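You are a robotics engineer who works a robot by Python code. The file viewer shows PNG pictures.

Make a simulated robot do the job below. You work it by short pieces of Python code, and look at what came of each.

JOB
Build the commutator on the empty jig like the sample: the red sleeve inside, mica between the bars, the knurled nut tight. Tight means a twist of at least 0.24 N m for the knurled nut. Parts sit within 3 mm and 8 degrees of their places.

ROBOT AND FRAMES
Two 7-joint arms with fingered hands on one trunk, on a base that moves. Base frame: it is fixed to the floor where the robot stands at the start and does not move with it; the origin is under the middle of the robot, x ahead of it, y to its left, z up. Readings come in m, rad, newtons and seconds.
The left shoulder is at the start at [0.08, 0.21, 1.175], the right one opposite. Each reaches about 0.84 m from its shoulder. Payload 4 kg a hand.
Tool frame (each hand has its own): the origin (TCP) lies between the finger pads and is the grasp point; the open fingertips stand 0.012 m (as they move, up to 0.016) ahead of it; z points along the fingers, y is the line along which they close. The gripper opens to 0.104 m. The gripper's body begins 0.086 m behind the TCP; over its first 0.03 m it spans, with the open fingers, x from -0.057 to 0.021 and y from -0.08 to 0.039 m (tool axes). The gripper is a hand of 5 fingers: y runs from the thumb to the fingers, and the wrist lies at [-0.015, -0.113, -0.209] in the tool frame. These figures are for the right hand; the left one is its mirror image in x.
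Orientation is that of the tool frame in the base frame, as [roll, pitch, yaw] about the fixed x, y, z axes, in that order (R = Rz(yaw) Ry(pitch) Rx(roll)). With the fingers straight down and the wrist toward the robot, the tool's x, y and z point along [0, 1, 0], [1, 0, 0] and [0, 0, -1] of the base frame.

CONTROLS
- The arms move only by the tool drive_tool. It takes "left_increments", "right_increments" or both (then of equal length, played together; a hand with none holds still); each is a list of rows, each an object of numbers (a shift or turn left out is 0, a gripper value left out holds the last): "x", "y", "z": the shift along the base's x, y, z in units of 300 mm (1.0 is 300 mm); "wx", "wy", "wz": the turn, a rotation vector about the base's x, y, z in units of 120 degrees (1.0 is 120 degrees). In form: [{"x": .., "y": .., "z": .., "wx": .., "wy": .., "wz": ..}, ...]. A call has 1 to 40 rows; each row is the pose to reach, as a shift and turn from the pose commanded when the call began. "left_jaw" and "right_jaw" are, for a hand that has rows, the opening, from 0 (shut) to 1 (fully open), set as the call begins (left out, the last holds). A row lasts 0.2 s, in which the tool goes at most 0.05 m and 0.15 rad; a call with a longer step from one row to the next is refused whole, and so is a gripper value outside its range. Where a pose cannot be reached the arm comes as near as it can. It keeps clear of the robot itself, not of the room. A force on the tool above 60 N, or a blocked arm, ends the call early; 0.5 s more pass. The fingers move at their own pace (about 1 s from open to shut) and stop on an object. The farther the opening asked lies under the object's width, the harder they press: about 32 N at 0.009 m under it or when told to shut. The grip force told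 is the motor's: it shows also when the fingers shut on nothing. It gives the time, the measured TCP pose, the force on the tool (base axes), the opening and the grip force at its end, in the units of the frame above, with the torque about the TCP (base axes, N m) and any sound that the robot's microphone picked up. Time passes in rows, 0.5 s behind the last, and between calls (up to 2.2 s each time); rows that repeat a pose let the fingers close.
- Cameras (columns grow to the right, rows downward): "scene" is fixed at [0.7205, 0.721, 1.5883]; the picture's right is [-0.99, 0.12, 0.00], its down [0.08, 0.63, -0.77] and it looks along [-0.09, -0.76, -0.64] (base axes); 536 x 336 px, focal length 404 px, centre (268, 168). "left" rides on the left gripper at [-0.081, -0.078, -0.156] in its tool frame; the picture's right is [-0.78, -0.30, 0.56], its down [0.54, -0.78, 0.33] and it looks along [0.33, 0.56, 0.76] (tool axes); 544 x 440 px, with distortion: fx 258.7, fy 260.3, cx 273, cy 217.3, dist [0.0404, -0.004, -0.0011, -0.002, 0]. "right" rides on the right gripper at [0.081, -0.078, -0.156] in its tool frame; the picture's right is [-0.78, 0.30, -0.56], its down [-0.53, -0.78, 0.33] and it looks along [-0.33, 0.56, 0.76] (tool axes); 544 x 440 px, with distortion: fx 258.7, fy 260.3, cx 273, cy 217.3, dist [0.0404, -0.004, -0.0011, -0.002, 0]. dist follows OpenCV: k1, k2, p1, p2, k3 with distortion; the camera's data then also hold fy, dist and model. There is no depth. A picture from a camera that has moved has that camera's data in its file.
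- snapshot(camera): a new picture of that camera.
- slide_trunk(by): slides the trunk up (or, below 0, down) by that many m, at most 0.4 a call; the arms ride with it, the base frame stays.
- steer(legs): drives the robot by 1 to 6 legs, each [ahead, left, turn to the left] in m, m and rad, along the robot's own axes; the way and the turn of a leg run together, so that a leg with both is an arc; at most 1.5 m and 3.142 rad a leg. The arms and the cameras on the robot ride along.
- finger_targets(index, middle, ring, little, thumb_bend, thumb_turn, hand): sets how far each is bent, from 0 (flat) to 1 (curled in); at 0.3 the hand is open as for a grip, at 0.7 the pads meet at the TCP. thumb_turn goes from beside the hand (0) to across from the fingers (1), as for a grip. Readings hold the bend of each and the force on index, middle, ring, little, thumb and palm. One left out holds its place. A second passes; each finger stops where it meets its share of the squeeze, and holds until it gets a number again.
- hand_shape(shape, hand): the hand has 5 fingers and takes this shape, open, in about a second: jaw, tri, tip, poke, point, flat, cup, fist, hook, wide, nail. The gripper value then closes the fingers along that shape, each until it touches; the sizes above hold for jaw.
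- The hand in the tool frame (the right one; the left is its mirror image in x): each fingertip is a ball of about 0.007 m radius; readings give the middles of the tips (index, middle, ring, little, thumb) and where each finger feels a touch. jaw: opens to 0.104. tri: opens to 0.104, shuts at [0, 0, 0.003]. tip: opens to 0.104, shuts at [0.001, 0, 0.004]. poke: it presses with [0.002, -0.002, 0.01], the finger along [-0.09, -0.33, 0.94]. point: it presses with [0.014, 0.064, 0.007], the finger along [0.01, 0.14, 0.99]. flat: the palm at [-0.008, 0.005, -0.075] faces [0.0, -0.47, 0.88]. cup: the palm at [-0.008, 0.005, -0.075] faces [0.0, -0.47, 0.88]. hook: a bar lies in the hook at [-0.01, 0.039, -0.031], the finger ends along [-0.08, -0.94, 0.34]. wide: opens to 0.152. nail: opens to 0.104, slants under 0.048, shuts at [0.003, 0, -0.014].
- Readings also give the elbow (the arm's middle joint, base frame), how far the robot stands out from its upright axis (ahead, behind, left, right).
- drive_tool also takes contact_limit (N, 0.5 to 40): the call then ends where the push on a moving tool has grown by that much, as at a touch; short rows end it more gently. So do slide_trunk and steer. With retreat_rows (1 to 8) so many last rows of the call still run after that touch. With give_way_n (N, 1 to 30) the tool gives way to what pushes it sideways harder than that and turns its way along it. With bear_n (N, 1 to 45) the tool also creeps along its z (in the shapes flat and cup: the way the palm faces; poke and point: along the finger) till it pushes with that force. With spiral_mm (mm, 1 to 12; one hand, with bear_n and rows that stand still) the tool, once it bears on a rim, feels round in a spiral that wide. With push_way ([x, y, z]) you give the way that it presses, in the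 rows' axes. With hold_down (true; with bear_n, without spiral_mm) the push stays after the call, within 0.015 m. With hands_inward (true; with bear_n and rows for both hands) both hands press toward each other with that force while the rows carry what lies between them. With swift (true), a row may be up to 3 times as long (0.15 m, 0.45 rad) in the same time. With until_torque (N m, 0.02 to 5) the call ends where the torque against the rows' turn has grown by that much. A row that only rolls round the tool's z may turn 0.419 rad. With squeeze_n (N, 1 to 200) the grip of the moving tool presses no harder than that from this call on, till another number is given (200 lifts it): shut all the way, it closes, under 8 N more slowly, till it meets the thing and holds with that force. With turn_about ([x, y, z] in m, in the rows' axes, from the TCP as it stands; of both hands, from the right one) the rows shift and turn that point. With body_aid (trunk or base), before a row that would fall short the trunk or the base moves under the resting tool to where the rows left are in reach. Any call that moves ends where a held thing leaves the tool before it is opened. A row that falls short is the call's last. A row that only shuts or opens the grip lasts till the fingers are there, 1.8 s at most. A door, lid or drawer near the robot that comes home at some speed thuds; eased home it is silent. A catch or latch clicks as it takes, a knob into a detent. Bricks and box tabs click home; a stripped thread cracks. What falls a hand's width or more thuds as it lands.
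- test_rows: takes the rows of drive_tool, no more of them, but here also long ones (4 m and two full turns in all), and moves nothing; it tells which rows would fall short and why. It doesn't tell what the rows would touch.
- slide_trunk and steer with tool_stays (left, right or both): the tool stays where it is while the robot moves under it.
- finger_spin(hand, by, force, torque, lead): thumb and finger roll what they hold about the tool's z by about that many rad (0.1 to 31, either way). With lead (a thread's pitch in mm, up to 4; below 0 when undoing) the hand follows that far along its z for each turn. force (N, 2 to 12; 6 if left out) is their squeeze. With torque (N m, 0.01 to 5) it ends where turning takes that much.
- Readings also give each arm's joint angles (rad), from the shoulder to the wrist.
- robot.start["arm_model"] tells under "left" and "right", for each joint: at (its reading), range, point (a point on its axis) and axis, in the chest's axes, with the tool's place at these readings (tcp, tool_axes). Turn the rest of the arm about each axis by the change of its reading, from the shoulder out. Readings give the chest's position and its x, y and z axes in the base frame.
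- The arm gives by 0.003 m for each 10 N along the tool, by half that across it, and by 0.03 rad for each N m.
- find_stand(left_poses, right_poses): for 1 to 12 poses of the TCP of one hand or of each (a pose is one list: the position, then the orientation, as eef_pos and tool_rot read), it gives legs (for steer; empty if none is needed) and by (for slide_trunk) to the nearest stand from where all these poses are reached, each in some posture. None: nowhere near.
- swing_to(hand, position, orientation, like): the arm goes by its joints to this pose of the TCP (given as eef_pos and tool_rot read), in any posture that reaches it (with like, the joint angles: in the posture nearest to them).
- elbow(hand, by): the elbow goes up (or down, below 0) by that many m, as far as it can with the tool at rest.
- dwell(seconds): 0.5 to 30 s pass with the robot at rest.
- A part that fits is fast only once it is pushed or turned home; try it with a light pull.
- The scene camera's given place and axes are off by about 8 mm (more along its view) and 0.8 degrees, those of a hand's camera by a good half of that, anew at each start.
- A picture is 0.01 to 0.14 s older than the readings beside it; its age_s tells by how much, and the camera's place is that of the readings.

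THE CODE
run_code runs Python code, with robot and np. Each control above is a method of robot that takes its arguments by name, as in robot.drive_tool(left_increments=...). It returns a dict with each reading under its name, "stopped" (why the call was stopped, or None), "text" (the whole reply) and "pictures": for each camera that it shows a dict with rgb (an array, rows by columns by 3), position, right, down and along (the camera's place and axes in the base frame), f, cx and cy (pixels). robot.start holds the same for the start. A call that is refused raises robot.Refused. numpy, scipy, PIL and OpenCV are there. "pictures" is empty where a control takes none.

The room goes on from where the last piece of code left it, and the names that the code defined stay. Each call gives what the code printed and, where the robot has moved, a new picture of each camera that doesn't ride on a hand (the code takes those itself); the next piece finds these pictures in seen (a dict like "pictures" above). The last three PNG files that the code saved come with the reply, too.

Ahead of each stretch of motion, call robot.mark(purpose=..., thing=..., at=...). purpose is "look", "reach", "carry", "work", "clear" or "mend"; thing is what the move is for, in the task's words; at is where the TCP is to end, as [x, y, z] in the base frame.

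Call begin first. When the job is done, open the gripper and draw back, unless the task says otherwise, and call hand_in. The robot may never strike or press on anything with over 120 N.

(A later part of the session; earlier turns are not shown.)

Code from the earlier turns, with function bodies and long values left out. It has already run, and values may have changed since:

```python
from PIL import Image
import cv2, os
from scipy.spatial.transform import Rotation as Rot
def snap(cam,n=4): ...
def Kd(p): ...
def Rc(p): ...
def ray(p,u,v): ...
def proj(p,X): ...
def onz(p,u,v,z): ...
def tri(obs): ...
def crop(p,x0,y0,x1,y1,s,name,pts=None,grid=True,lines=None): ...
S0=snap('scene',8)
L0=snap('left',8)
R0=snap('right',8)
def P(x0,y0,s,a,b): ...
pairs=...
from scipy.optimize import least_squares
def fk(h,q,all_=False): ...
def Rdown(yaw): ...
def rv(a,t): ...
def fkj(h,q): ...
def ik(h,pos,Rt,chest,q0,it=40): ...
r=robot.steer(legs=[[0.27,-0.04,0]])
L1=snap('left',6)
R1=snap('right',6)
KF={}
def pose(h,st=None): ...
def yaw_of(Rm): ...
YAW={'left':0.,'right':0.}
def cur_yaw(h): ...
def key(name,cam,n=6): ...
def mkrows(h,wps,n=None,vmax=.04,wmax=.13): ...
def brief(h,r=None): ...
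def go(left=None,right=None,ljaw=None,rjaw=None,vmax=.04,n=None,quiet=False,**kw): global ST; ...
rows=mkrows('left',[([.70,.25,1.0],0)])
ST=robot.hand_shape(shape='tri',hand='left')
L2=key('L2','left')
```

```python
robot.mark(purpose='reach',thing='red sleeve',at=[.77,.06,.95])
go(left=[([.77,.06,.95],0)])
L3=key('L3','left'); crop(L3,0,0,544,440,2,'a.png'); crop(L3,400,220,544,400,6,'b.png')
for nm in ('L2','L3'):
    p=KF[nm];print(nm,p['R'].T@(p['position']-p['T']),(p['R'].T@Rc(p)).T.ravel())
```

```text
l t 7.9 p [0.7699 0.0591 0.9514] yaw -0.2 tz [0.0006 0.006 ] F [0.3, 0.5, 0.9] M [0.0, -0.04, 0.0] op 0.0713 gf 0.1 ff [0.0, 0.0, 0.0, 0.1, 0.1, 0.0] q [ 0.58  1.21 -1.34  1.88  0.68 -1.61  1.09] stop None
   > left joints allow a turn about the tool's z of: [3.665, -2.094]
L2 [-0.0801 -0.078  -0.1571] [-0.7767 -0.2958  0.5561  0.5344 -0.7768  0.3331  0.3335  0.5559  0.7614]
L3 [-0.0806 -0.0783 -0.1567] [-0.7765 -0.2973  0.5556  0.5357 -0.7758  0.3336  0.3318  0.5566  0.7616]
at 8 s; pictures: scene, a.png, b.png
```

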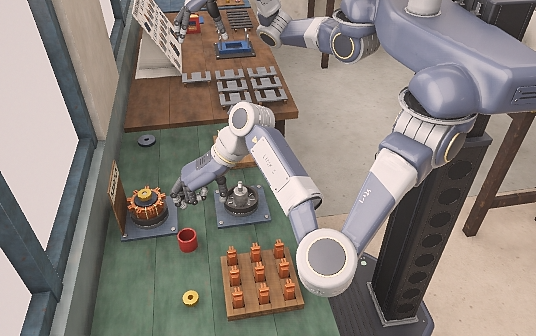

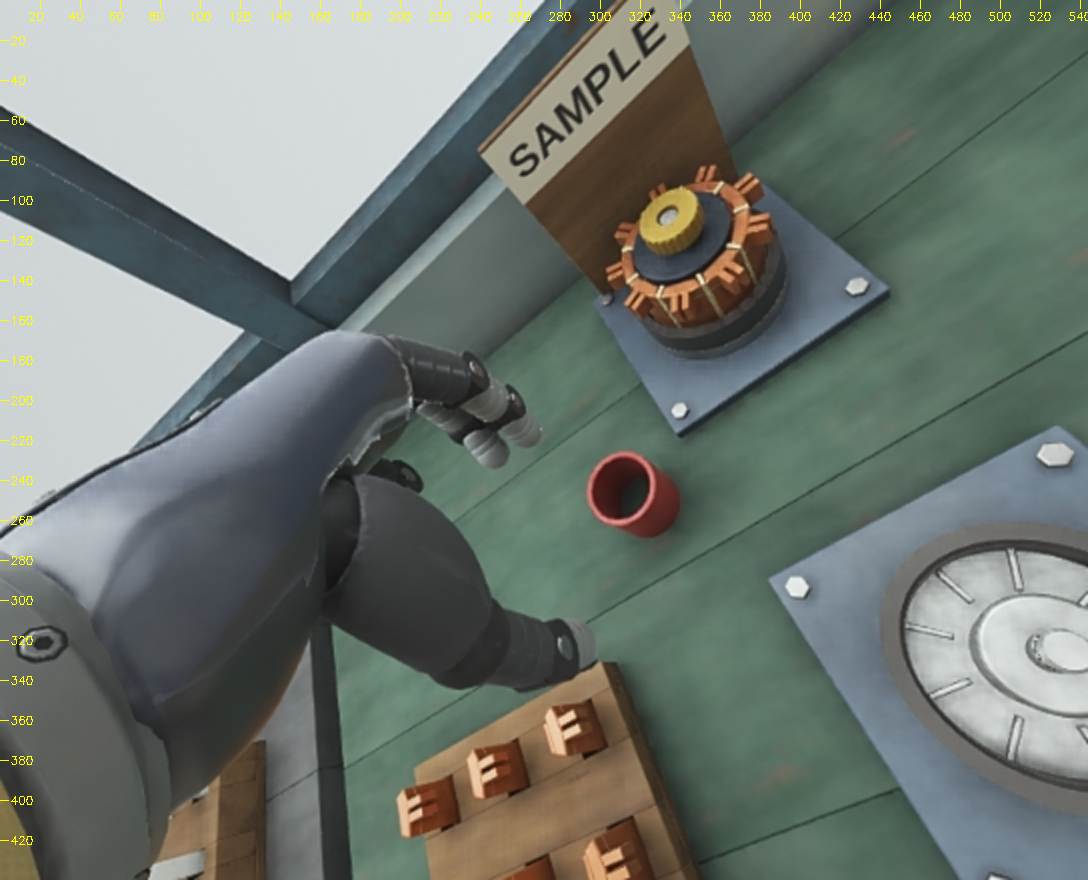

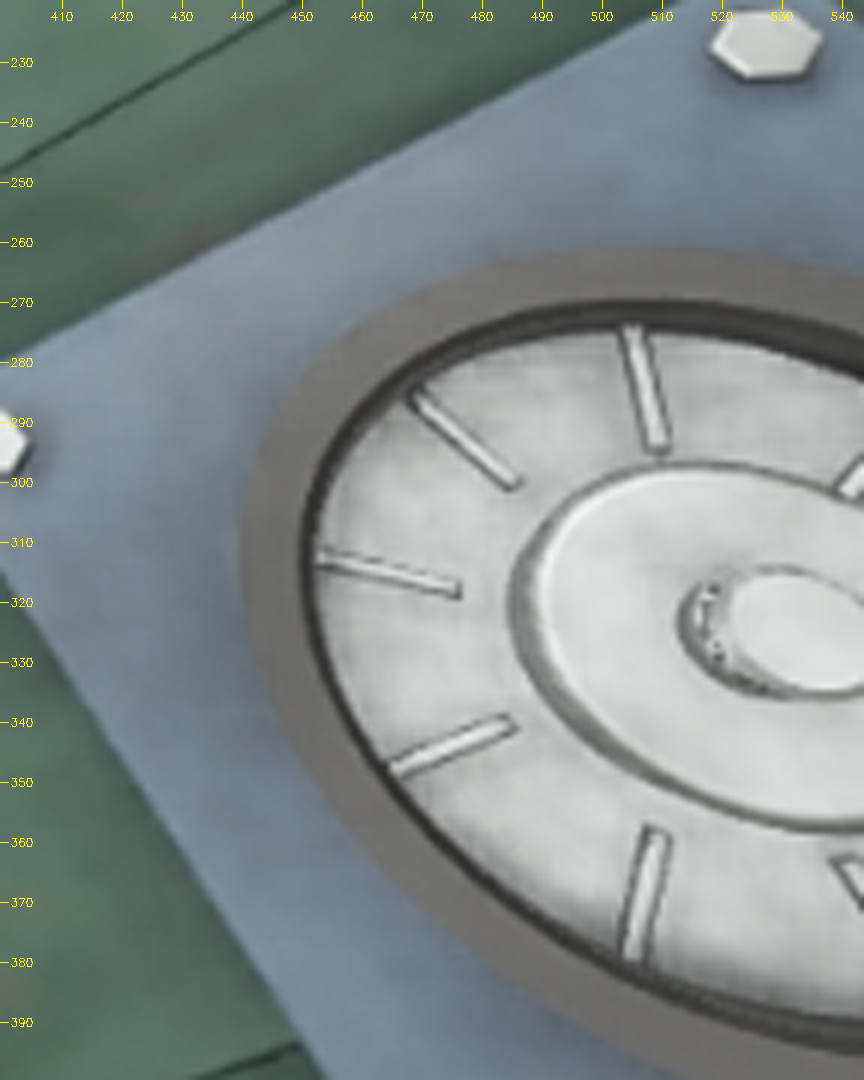

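```python
H=lambda a,b:((a+.5)/2-.5,(b+.5)/2-.5)
OBS={}
def ob(name,kf,uv): OBS.setdefault(name,{})[kf]=np.array(uv,float)
inv={id(R0):'R0',id(S0):'S0',id(L0):'L0'}
for k,v in pairs.items():
    for o in v: ob(k,inv[id(o[0])],o[1:])
for n,uv in dict(s1=(680,410),s2=(857,286),snut=(668,215),sleevetop=(622,490),j2=(797,587),j3=(1055,454)).items(): ob(n,'L3',H(*uv))
for n,uv in dict(s1=(917,193),nut=(670,418),sleevetop=(876,256),b1=(642,547),b2=(857,418),b4=(785,836)).items(): ob(n,'L2',H(*uv))
ob('b2','L3',H(604,660))
ob('nut','L1',(484.8,209));ob('b1','L1',(481,269.3))
ob('nut','L0',(405.8,103));ob('b1','L0',(400,142.5));ob('b4','L0',(460,201))
for n,uv in dict(snut=(49.3,93.4),s2=(67.7,169.7),j3=(5,231),dark=(233,219.5),m2=(81.5,267.5),m3=(175.7,307),m4=(127.3,405)).items(): ob(n,'R1',uv)
for n,uv in dict(m2=(188,163),m3=(246.5,202),m4=(225,253),m1=(154.5,215.5),dark=(277.7,151)).items(): ob(n,'R0',uv)
for n,uv in dict(nut=(190,296.8),b2=(220.3,256.2),b3=(287.7,246.7),b4=(303.5,303.5),b1=(227,316),m3=(212.5,135.7),m4=(255.5,131.3),m1=(263.3,160),m2=(217,165.3),dark=(146,139)).items(): ob(n,'S0',uv)
OBS.pop('b3')
CAL={c:np.zeros(6) for c in ('left','right','scene')}
def corr(p,cal=None,extra=None):
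    c=(CAL[p['cam']] if cal is None else cal)
    if extra is not None: c=c+extra
    R_=p.get('_R'); 
    if R_ is None: R_=p['_R']=Rc(p)
    Rn=R_@cv2.Rodrigues(c[3:].copy())[0]
    q=dict(p); q['position']=p['position']+R_@c[:3]; q['right'],q['down'],q['along']=Rn.T; q['_Rn']=Rn
    return q
def fproj(p,X):
    R_=p.get('_Rn'); R_=Rc(p) if R_ is None else R_
    Xc=(np.atleast_2d(X)-p['position'])@R_; x=Xc[:,0]/Xc[:,2]; y=Xc[:,1]/Xc[:,2]
    if 'dist' in p:
        k1,k2,p1,p2,k3=p['dist']; r2=x*x+y*y; g=1+k1*r2+k2*r2*r2
        x,y=x*g+2*p1*x*y+p2*(r2+2*x*x),y*g+p1*(r2+2*y*y)+2*p2*x*y
    return np.c_[p['f']*x+p['cx'],p.get('fy',p['f'])*y+p['cy']]
names=list(OBS); cams=['left','right','scene']
X0=np.array([tri([(KF[k],*uv) for k,uv in OBS[n].items()])[0] for n in names])
sig={'left':np.r_[[.003]*3,[.006]*3],'right':np.r_[[.003]*3,[.006]*3],'scene':np.r_[[.008]*3,[.012]*3]}
def res(x):
    cal={c:x[6*i:6*i+6] for i,c in enumerate(cams)}; X=x[18:].reshape(-1,3)
    C={k:corr(p,cal[p['cam']]) for k,p in KF.items()}
    out=[(fproj(C[k],X[i])[0]-uv)/.5 for i,n in enumerate(names) for k,uv in OBS[n].items()]
    return np.concatenate(out+[cal[c]/sig[c] for c in cams])
r=least_squares(res,np.r_[np.zeros(18),X0.ravel()],x_scale=.001,loss='soft_l1')
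cov=np.linalg.inv(r.jac.T@r.jac); sd=np.sqrt(np.diag(cov))
for i,c in enumerate(cams): CAL[c]=r.x[6*i:6*i+6]; print(c,CAL[c],sd[6*i:6*i+6])
PT=dict(zip(names,r.x[18:].reshape(-1,3)))
for i,n in enumerate(names): print(n,PT[n],sd[18+3*i:21+3*i],{k:list(np.round(fproj(corr(KF[k]),PT[n])[0]-uv,1).tolist()) for k,uv in OBS[n].items()})
```

```text
left [-0.0008  0.0008 -0.0017  0.0025  0.0066 -0.0051] [0.0025 0.0025 0.0027 0.0025 0.0029 0.0018]
right [ 0.0008 -0.      0.0028 -0.0033  0.0014 -0.0105] [0.0025 0.0024 0.003  0.003  0.0039 0.0031]
scene [ 0.0032  0.0026 -0.0022 -0.005   0.0135  0.0069] [0.005  0.0051 0.0039 0.0045 0.0043 0.0047]
stud [ 0.6824 -0.056   0.8907] [0.0027 0.0025 0.0029] {'R0': [0.1, -0.0], 'S0': [0.1, 0.1]}
sleevetop [0.8224 0.0614 0.8404] [0.0026 0.0025 0.0029] {'R0': [-0.1, 0.3], 'S0': [0.2, 0.0], 'L0': [0.3, 0.4], 'L3': [-0.1, 0.0], 'L2': [-0.3, -0.9]}
j1 [0.6218 0.0004 0.8139] [0.0028 0.0027 0.003 ] {'R0': [0.0, -0.0], 'S0': [0.1, 0.0]}
j2 [0.74   0.0071 0.8134] [0.0026 0.0026 0.003 ] {'R0': [-0.3, -0.2], 'S0': [0.0, 0.2], 'L3': [0.2, -0.2]}
j3 [ 0.7449 -0.1111  0.8143] [0.0026 0.0025 0.0029] {'R0': [-0.2, 0.1], 'S0': [0.1, -0.2], 'L3': [-0.0, 0.0], 'R1': [0.1, -0.1]}
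j4 [ 0.6276 -0.1171  0.8139] [0.0028 0.0026 0.0032] {'R0': [0.0, -0.0], 'S0': [0.0, 0.0]}
snut [ 0.9224 -0.0441  0.8937] [0.0026 0.0025 0.0029] {'R0': [0.1, -0.1], 'S0': [0.0, -0.2], 'L3': [0.2, 0.3], 'R1': [0.2, -0.3]}
s1 [0.8617 0.0123 0.8137] [0.0027 0.0026 0.0029] {'R0': [-0.0, 0.3], 'S0': [0.1, 0.2], 'L0': [0.0, -0.4], 'L3': [0.1, 0.3], 'L2': [-0.3, -0.2]}
s2 [ 0.8665 -0.1052  0.8153] [0.0026 0.0025 0.003 ] {'R0': [0.1, -0.0], 'S0': [0.1, -0.3], 'L3': [-0.2, 0.1], 'R1': [0.1, 0.1]}
nut [0.8156 0.2177 0.8173] [0.0028 0.0026 0.0031] {'L2': [0.0, -0.1], 'L1': [-0.2, 0.3], 'L0': [0.3, -0.1], 'S0': [-0.1, -0.2]}
b1 [0.7392 0.276  0.8215] [0.0028 0.0026 0.003 ] {'L2': [0.2, -0.2], 'L1': [0.1, 0.5], 'L0': [-0.5, -0.1], 'S0': [-0.1, -0.0]}
b2 [0.7477 0.1214 0.8169] [0.0027 0.0026 0.0031] {'L2': [0.2, -0.4], 'L3': [-0.1, 0.5], 'S0': [-0.7, 1.2]}
b4 [0.5767 0.2689 0.8215] [0.0027 0.0026 0.0029] {'L2': [-0.0, -0.1], 'L0': [0.0, 0.0], 'S0': [0.3, -0.0]}
dark [ 0.9644 -0.3915  0.8127] [0.0031 0.0028 0.004 ] {'R1': [0.1, -0.3], 'R0': [0.0, 0.2], 'S0': [0.2, 0.1]}
m2 [ 0.7416 -0.2151  0.8223] [0.0027 0.0025 0.0032] {'R1': [0.0, 0.1], 'R0': [-0.3, -0.0], 'S0': [-0.5, -0.2]}
m3 [ 0.7484 -0.3706  0.8202] [0.0027 0.0027 0.0037] {'R1': [0.2, 0.1], 'R0': [-0.1, -0.3], 'S0': [0.2, 0.2]}
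m4 [ 0.6079 -0.3768  0.8216] [0.0027 0.0026 0.0034] {'R1': [-0.1, 0.0], 'R0': [-0.0, 0.1], 'S0': [-0.4, -0.1]}
m1 [ 0.6008 -0.2226  0.8215] [0.0028 0.0026 0.0035] {'R0': [-0.1, 0.1], 'S0': [-0.2, -0.1]}
at 8 s; pictures: none, as the robot has not moved
```

```python
def ballc(p,c,rad=.007):
    v=c-p['position']; d=np.linalg.norm(v); v=v/d; a=np.cross(v,[0,0,1.]);a/=np.linalg.norm(a);b=np.cross(v,a)
    t=np.linspace(0,2*np.pi,40); return fproj(p,c+rad*(np.outer(np.cos(t),a)+np.outer(np.sin(t),b)))
for nm,fn,box in (('L3','a.png',(200,160,320,360)),('L1','b.png',(200,160,320,380)),('R1','c.png',(210,160,330,380))):
    p=KF[nm]; ls=[ballc(p,p['T']+p['R']@t) for t in p['tips'][[0,1,2,4]]]
    crop(p,*box,6,fn,lines=ls)
```

```text
at 8 s; pictures: a.png, b.png, c.png
```

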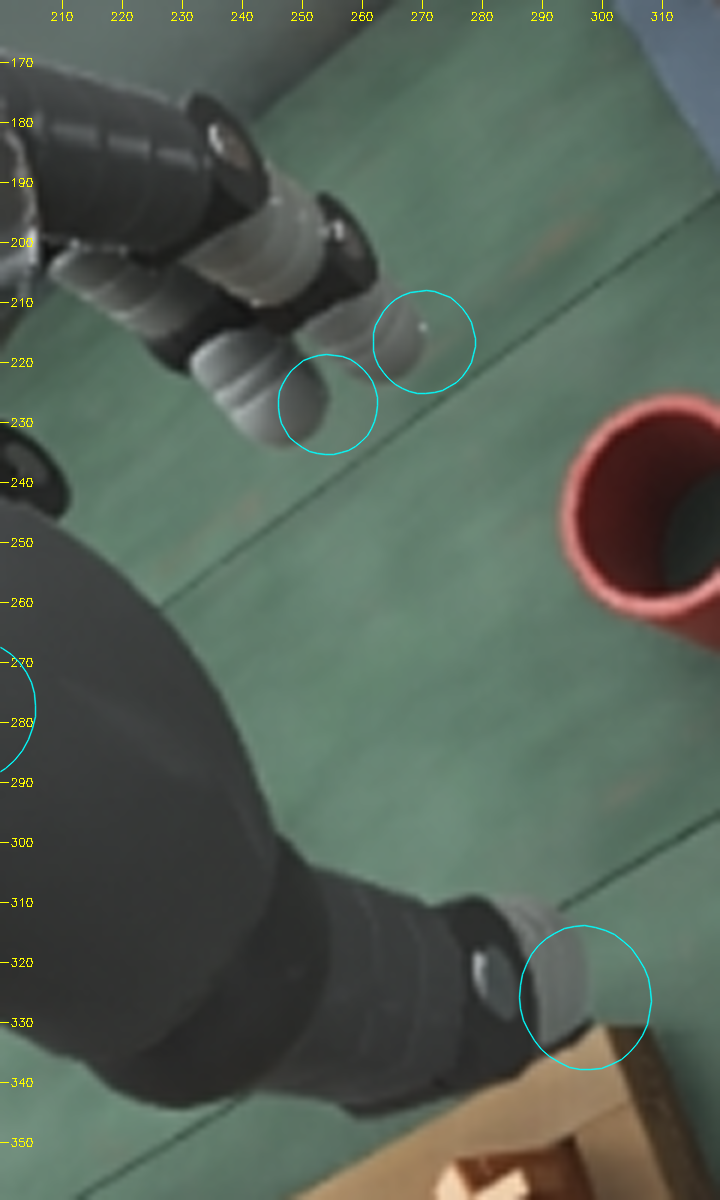

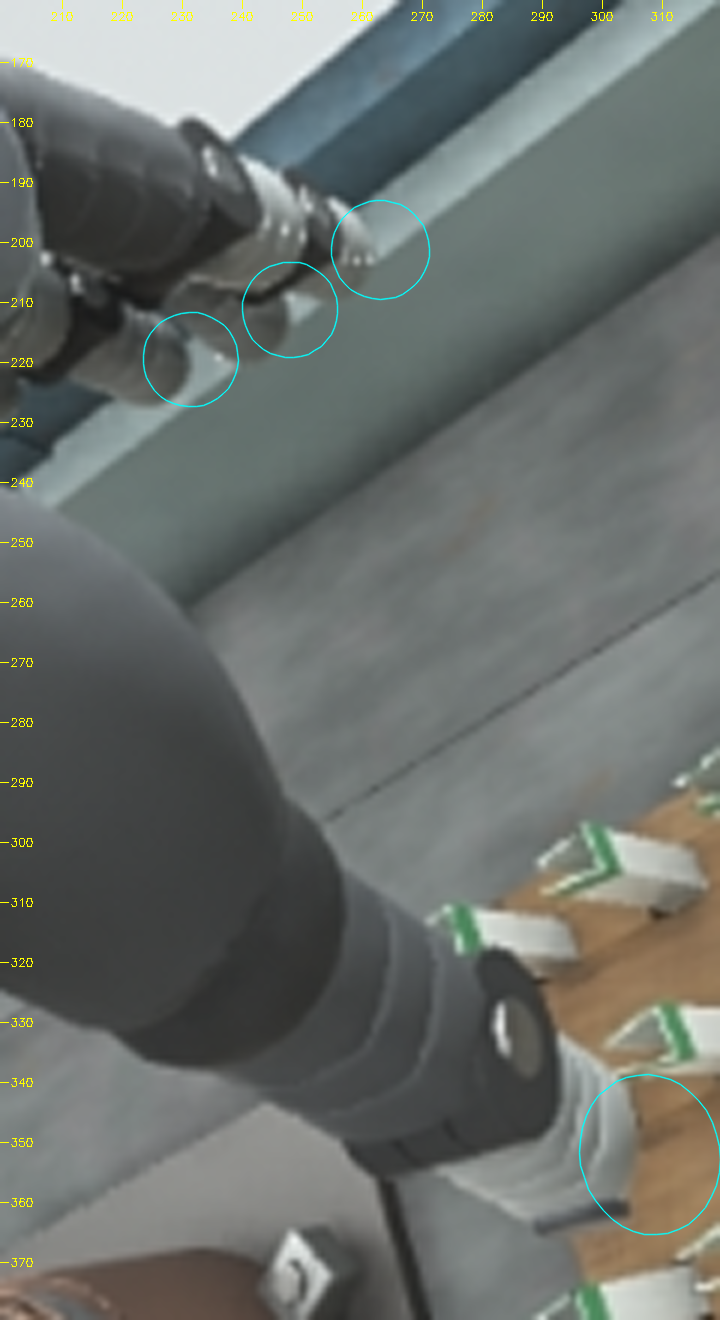

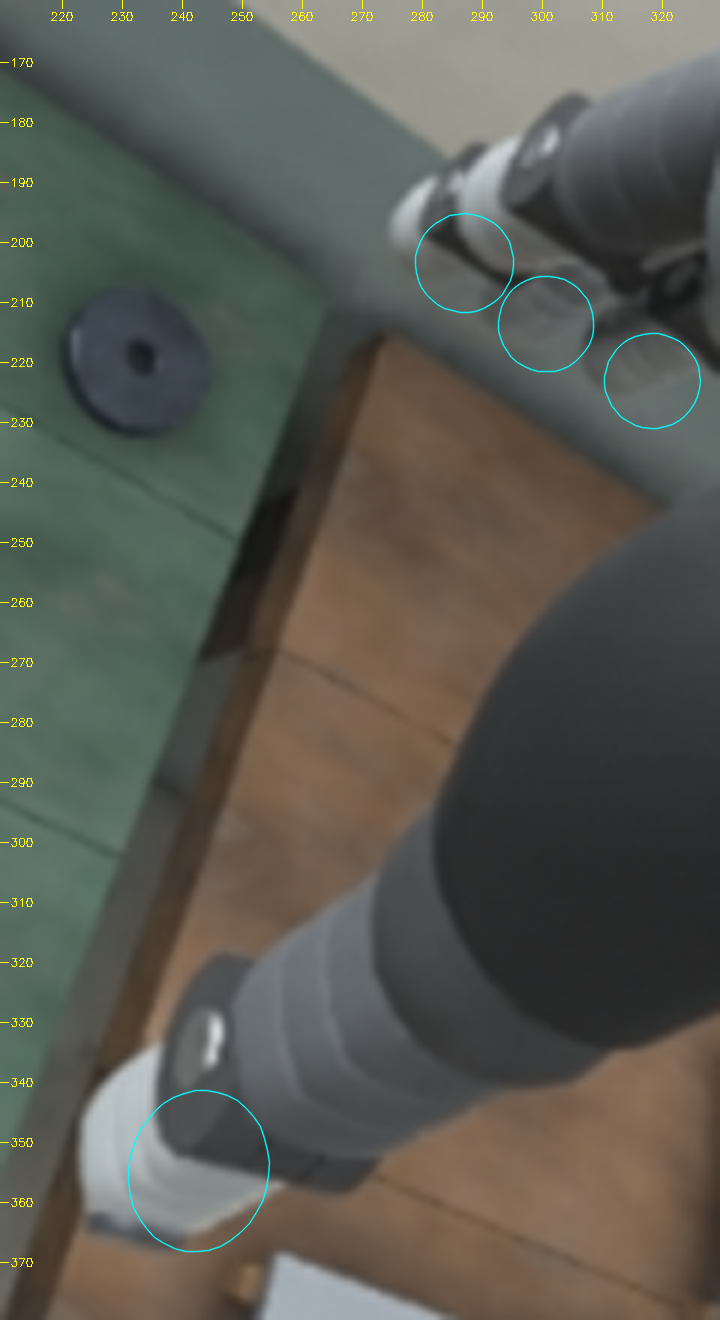

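```python
TIPOBS=[('L3',0,(262,215.2)),('L3',1,(246,225.7)),('L3',4,(286.5,322.5)),('L1',0,(254,200.5)),('L1',1,(239.5,211.5)),('L1',2,(223,219.5)),('L1',4,(294.5,350)),
('R1',0,(283.3,199.5)),('R1',1,(297.5,210.3)),('R1',2,(315,218)),('R1',4,(234.5,350.5))]
sig={'left':np.r_[[.004]*3,[.007]*3],'right':np.r_[[.004]*3,[.007]*3],'scene':np.r_[[.008]*3,[.012]*3]}
def tipres(C,s=2.):
    return [(fproj(C[k],KF[k]['T']+KF[k]['R']@KF[k]['tips'][i])[0]-uv)/s for k,i,uv in TIPOBS]
def res(x):
    cal={c:x[6*i:6*i+6] for i,c in enumerate(cams)}; X=x[18:].reshape(-1,3)
    C={k:corr(p,cal[p['cam']]) for k,p in KF.items()}
    out=[(fproj(C[k],X[i])[0]-uv)/.4 for i,n in enumerate(names) for k,uv in OBS[n].items()]
    return np.concatenate(out+tipres(C)+[cal[c]/sig[c] for c in cams])
r=least_squares(res,r.x,x_scale=.001,loss='soft_l1')
cov=np.linalg.inv(r.jac.T@r.jac); sd=np.sqrt(np.diag(cov))
for i,c in enumerate(cams): CAL[c]=r.x[6*i:6*i+6]; print(c,CAL[c],sd[6*i:6*i+6])
PT=dict(zip(names,r.x[18:].reshape(-1,3)))
for i,n in enumerate(names): print(n,PT[n],sd[18+3*i:21+3*i])
print(np.round(tipres({k:corr(p) for k,p in KF.items()},1),1).tolist())
def ortho(p,cx,cy,z,half,res_=.0001,name=None,yaw=0,lines=None):
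    n=int(2*half/res_); a=(np.arange(n)-(n-1)/2)*res_
    U,V=np.meshgrid(a,a); c,s=np.cos(np.radians(yaw)),np.sin(np.radians(yaw))
    X=np.c_[cx+(-V*c+U*s).ravel(),cy+(-V*s-U*c).ravel(),np.full(n*n,z)]
    uv=fproj(p,X).astype(np.float32).reshape(n,n,2)
    im=cv2.remap(p['rgb'],uv[...,0],uv[...,1],cv2.INTER_CUBIC)
    st=.005 if half<=.03 else .01
    for k in np.arange(-int(half/st),int(half/st)+1):
        t=int(round(k*st/res_+(n-1)/2)); cv2.line(im,(t,0),(t,8),(255,255,0),1);cv2.line(im,(0,t),(8,t),(255,255,0),1)
        cv2.putText(im,'%d'%round(-k*st*1000),(t-10,20),0,.38,(255,255,0),1);cv2.putText(im,'%d'%round(-k*st*1000),(10,t+4),0,.38,(255,255,0),1)
    if lines is not None:
        for l in lines:
            d=np.array(l)[:,:2]-[cx,cy]; v=-(d[:,0]*c+d[:,1]*s); u=d[:,0]*s-d[:,1]*c
            cv2.polylines(im,[np.round((np.c_[u,v]/res_+(n-1)/2)*16).astype(np.int32)],False,(0,255,255),1,cv2.LINE_AA,4)
    if name: Image.fromarray(im).save(name)
    return im
jc=(PT['j1']+PT['j2']+PT['j3']+PT['j4'])/4; print(jc)
ortho(corr(L3),jc[0],jc[1],.826,.055,name='a.png')
ortho(corr(L2),.614,.16,.856,.025,res_=.00005,name='b.png')
crop(L3,295,75,455,225,7,'c.png')
```

```text
left [ 0.0054  0.0007 -0.0022  0.0018  0.0078 -0.0059] [0.0008 0.0008 0.0013 0.0022 0.0025 0.0016]
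right [ 0.0027  0.0026  0.0041 -0.0068  0.0029 -0.0141] [0.0011 0.0012 0.0017 0.002  0.003  0.0021]
scene [ 0.0036  0.0033  0.0029 -0.0026  0.0146  0.005 ] [0.0043 0.0042 0.0028 0.0038 0.0037 0.0038]
stud [ 0.6801 -0.0611  0.8884] [0.0012 0.0009 0.0017]
sleevetop [0.82   0.0562 0.8373] [0.0009 0.0009 0.0014]
j1 [ 0.6193 -0.005   0.8115] [0.0011 0.0011 0.0017]
j2 [0.7376 0.0018 0.8107] [0.0009 0.0009 0.0018]
j3 [ 0.7426 -0.1162  0.8118] [0.0008 0.0009 0.0016]
j4 [ 0.6252 -0.1224  0.8119] [0.0011 0.001  0.002 ]
snut [ 0.9201 -0.049   0.8907] [0.0011 0.0008 0.0015]
s1 [0.8593 0.0071 0.8106] [0.001  0.0009 0.0015]
s2 [ 0.8643 -0.1103  0.8124] [0.001  0.0008 0.0016]
nut [0.8132 0.2124 0.8142] [0.0012 0.001  0.0018]
b1 [0.7367 0.2707 0.8184] [0.0011 0.001  0.0017]
b2 [0.7454 0.1161 0.8135] [0.001  0.001  0.0017]
b4 [0.5743 0.2635 0.8185] [0.001  0.001  0.0015]
dark [ 0.9625 -0.397   0.8105] [0.0017 0.0013 0.0027]
m2 [ 0.7394 -0.2204  0.8202] [0.001  0.0009 0.002 ]
m3 [ 0.7463 -0.3761  0.8184] [0.0011 0.0011 0.0025]
m4 [ 0.6056 -0.3824  0.8204] [0.001  0.001  0.0023]
m1 [ 0.5985 -0.228   0.8198] [0.0012 0.001  0.0023]
[[-0.2, 0.9], [-0.0, 0.6], [-0.7, 1.2], [0.9, 0.4], [0.6, -0.8], [0.6, -0.7], [1.2, -0.8], [0.2, -1.2], [-0.2, -1.3], [0.2, 0.9], [0.3, 0.3]]
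[ 0.6812 -0.0605  0.8115]
at 8 s; pictures: a.png, b.png, c.png
```

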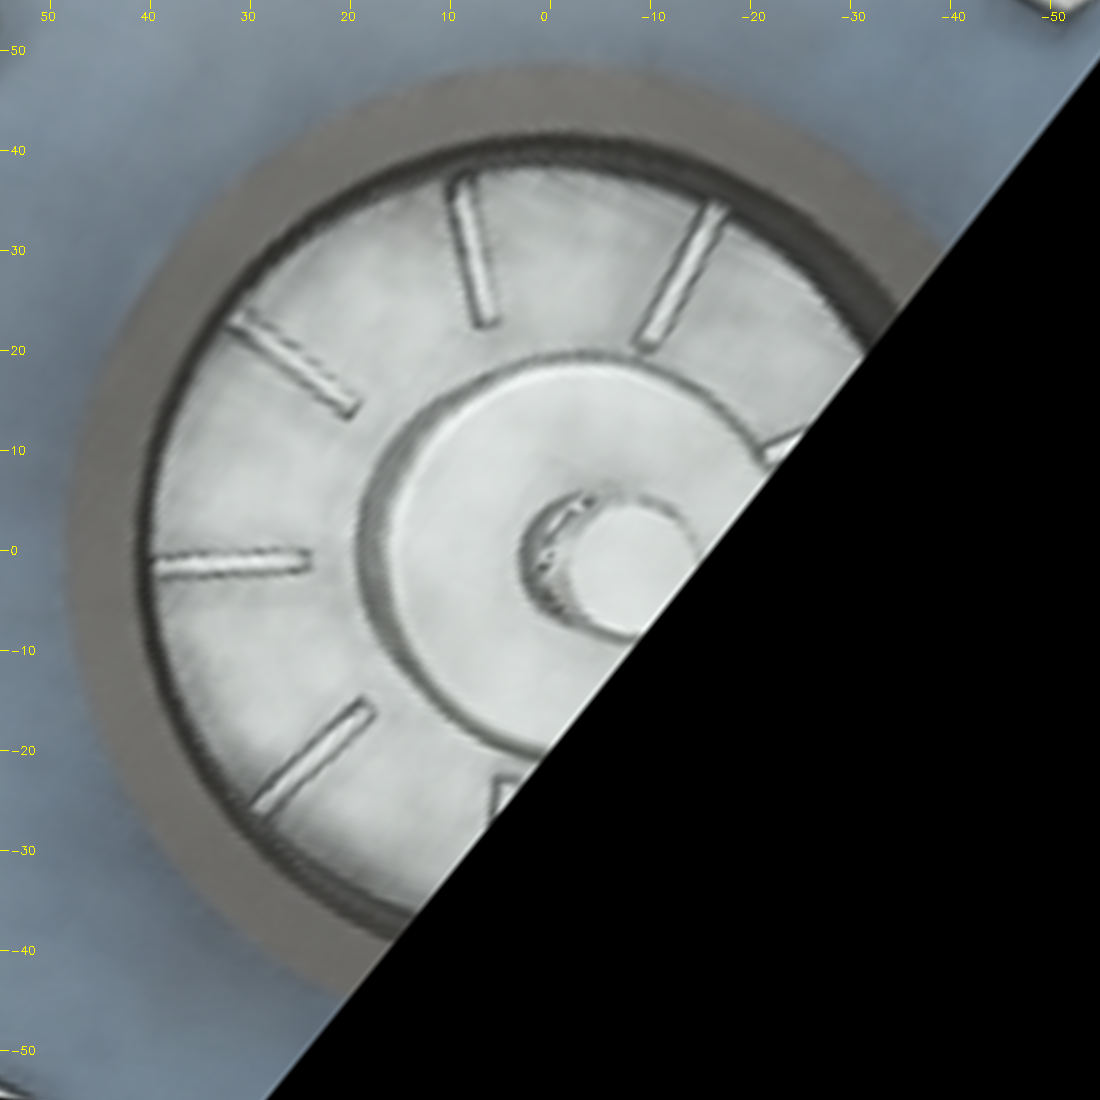

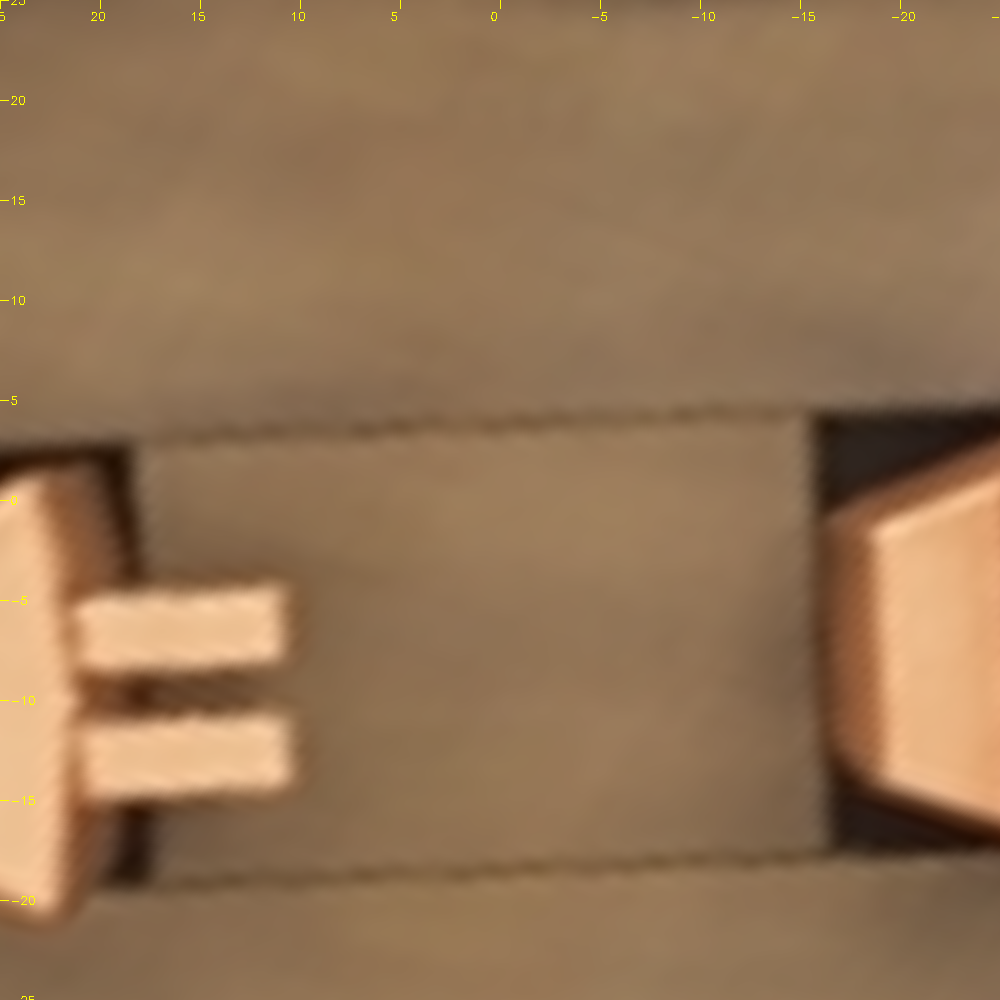

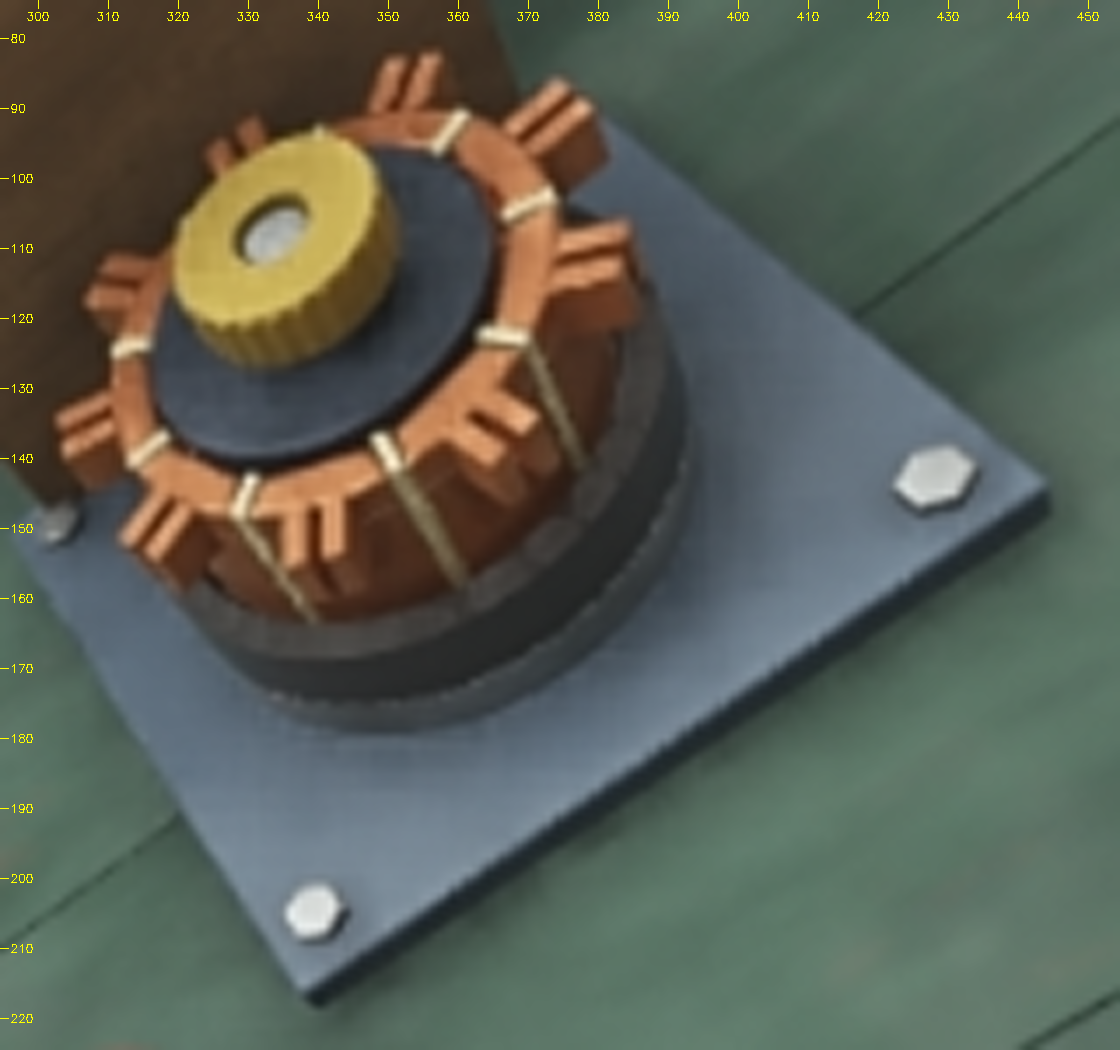

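```python
from scipy.ndimage import map_coordinates, gaussian_filter
def circ(x,y,z,r,n=48,a0=0,a1=360):
    t=np.radians(np.linspace(a0,a1,n,endpoint=False)); 
    return np.c_[x+r*np.cos(t),y+r*np.sin(t),np.full(n,z)],np.c_[-np.sin(t),np.cos(t),np.zeros(n)]
def segs(pairs_,ns):
    Xs=[];Ts=[]
    for (a,b),n in zip(pairs_,ns):
        u=((np.arange(n)+.5)/n*.8+.1)[:,None]; Xs.append(a+(b-a)*u); Ts.append(np.tile((b-a)/np.linalg.norm(b-a),(n,1)))
    return np.vstack(Xs),np.vstack(Ts)
def rz(a): return rv(np.array([0,0,1.]),a)
def rect(x,y,z,yaw,a,b,n=14):
    c=np.array([[a,-b,0],[a,b,0],[-a,b,0],[-a,-b,0]])@rz(yaw).T+[x,y,z]
    return segs([(c[i],c[(i+1)%4]) for i in range(4)],[n]*4)
# bar in its own frame: x outward (0 = root of the fork), y across, z 0 = top
def barloc(g):
    A=lambda *v:np.array(v,float); w=g['fw']; wi=g['fwi']; l=g['fl']; zf=g['fz']
    tn=np.tan(np.radians(20)); xo=g['xo']; wo=g['wo']; xs=g['xs']; xi=g['xi']; ws=wo-(xo-xs)*tn; wn=wo-(xo-xi)*tn; d=-g['sd']
    E=[(A(0,-w,zf),A(l,-w,zf)),(A(l,-w,zf),A(l,-wi,zf)),(A(l,-wi,zf),A(0,-wi,zf)),(A(0,wi,zf),A(l,wi,zf)),(A(l,wi,zf),A(l,w,zf)),(A(l,w,zf),A(0,w,zf)),
       (A(xs,-ws,0),A(xo,-wo,0)),(A(xo,wo,0),A(xs,ws,0)),(A(xo,-wo,0),A(xo*.5,-wo*.55,0)),(A(xo*.5,wo*.55,0),A(xo,wo,0)),(A(xs,ws,0),A(xs,-ws,0)),
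       (A(xi,wn,d),A(xi,-wn,d)),(A(xi,-wn,d),A(xs-.002,-ws+.002*tn,d)),(A(xs-.002,ws-.002*tn,d),A(xi,wn,d))]
    return segs(E,[5,2,3,3,2,5,3,3,2,2,6,5,2,2])
def place(XT,Rm,t): return XT[0]@Rm.T+t,XT[1]@Rm.T
def fim(p):
    if '_f' not in p: p['_f']=np.stack([gaussian_filter(p['rgb'][...,i].astype(float),.5) for i in range(3)])
    return p['_f']
def handmask(p,uv):
    if p['cam']=='scene': return np.zeros(len(uv),bool)
    poly=np.array([(0,255),(160,155),(215,160),(280,195),(280,240),(215,255),(255,295),(312,305),(312,372),(250,362),(160,320),(90,440),(0,440)],np.float32)
    if p['cam']=='right': poly[:,0]=534-poly[:,0]; poly[poly[:,0]>530,0]=544
    return np.array([cv2.pointPolygonTest(poly,(float(a),float(b)),False)>0 for a,b in uv])
def search(p,C,X,T,w,pol=0,thr=4,mask=True):
    uv=fproj(C,X); t=fproj(C,X+T*1e-4)-uv; t/=np.linalg.norm(t,axis=1)[:,None]; n=np.c_[-t[:,1],t[:,0]]
    ins=fproj(C,X+np.cross([0,0,1.],T)*1e-4)-uv; sg=np.sign((ins*n).sum(1)); sg[sg==0]=1; n*=sg[:,None]   # n points to the inside (left of T)
    s=np.arange(-w-.5,w+.51,.25); Q=uv[:,None]+n[:,None]*s[None,:,None]; f=fim(p)
    I=np.stack([map_coordinates(f[i],[Q[...,1],Q[...,0]],order=1,mode='nearest') for i in range(3)],-1)
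    G=I[:,4:]-I[:,:-4]; s=s[2:-2]; m=np.linalg.norm(G,axis=2)/1.73
    if pol: m=m*(np.sign(G.sum(2))==pol)
    k=np.argmax(m*np.exp(-(s/(1.5*w))**2),1); i=np.arange(len(X)); kk=np.clip(k,2,len(s)-3)
    a,b,c=m[i,kk-2],m[i,kk],m[i,kk+2]; off=np.clip(.5*(a-c)/np.minimum(a-2*b+c,-1e-6),-1,1)*.5
    h_,w_=p['rgb'].shape[:2]
    ok=(k==kk)&(b>thr)&(uv[:,0]>3)&(uv[:,0]<w_-4)&(uv[:,1]>3)&(uv[:,1]<h_-4)&((X-C['position'])@C['along']>0.05)
    if mask: ok&=~handmask(p,uv)
    return ok,n,uv+n*(s[kk]+off)[:,None]
G=dict(jx=jc[0],jy=jc[1],jyaw=np.radians(2.7),pz=.8085,ph=.07,rz=.832,ro=.0475,ri=.0405,hz=.866,hr=.017,tz=.8885,tr=.0055,
 sx=.9205,sy=-.049,syaw=np.radians(2.7),
 lx=.82,ly=.0562,lz=.838,lo=.0215,li=.018,nx=.8132,ny=.2124,nz=.8142,no=.016,ni=.006,dx=.9625,dy=-.397,dz=.8105,do=.027,
 bx=.6593,by=.1895,bz=.819,byaw=np.radians(2.7),ba=.0815,bb=.0775,mx=.6725,my=-.3017,mz=.819,myaw=np.radians(2.7),ma=.0705,mb=.078,
 fw=.005,fwi=.0013,fl=.0105,fz=0,xo=-.0013,wo=.0108,xs=-.0065,xi=-.0135,sd=.007,btz=.856,bpx=.054,bpy=.048,b0x=0.,b0y=-.007)
def barpos(g,i,j):  # i along x (-1..1), j along y
    return np.array([g['bx'],g['by'],g['btz']])+rz(g['byaw'])@[g['b0x']+i*g['bpx'],g['b0y']+j*g['bpy'],0]
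def model(g):
    M={'jplate':rect(g['jx'],g['jy'],g['pz'],g['jyaw'],g['ph'],g['ph'])+(0,),'splate':rect(g['sx'],g['sy'],g['pz'],g['syaw'],g['ph'],g['ph'])+(0,),
    'ro':circ(g['jx'],g['jy'],g['rz'],g['ro'])+(0,),'ri':circ(g['jx'],g['jy'],g['rz'],g['ri'])+(-1,),'hub':circ(g['jx'],g['jy'],g['hz'],g['hr'],30)+(1,),'stud':circ(g['jx'],g['jy'],g['tz'],g['tr'],12)+(1,),
    'lo':circ(g['lx'],g['ly'],g['lz'],g['lo'],36)+(1,),'li':circ(g['lx'],g['ly'],g['lz'],g['li'],36)+(-1,),'no':circ(g['nx'],g['ny'],g['nz'],g['no'],30)+(1,),'ni':circ(g['nx'],g['ny'],g['nz'],g['ni'],12)+(-1,),
    'do':circ(g['dx'],g['dy'],g['dz'],g['do'],30)+(0,),'brack':rect(g['bx'],g['by'],g['bz'],g['byaw'],g['ba'],g['bb'])+(1,),'mrack':rect(g['mx'],g['my'],g['mz'],g['myaw'],g['ma'],g['mb'])+(1,)}
    bl=barloc(g); Rb=rz(g['byaw']-np.pi/2)
    for i in (-1,0,1):
        for j in (-1,0,1): M['bar%d%d'%(i+1,j+1)]=place(bl,Rb,barpos(g,i,j))+(1,)
    return M
def overlay(k,box,s,name,M=None):
    M=M or model(G); C=corr(KF[k],extra=EX.get(k)); pts=np.vstack([fproj(C,m[0]) for m in M.values()])
    pts=pts[(np.abs(pts)<2000).all(1)]
    crop(KF[k],*box,s,name,pts=pts)
EX={}
overlay('L2',(310,100,544,425),4,'a.png');overlay('R0',(0,0,260,260),4,'b.png');overlay('L3',(190,200,544,440),3,'c.png')
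```

```text
at 8 s; pictures: a.png, b.png, c.png
```

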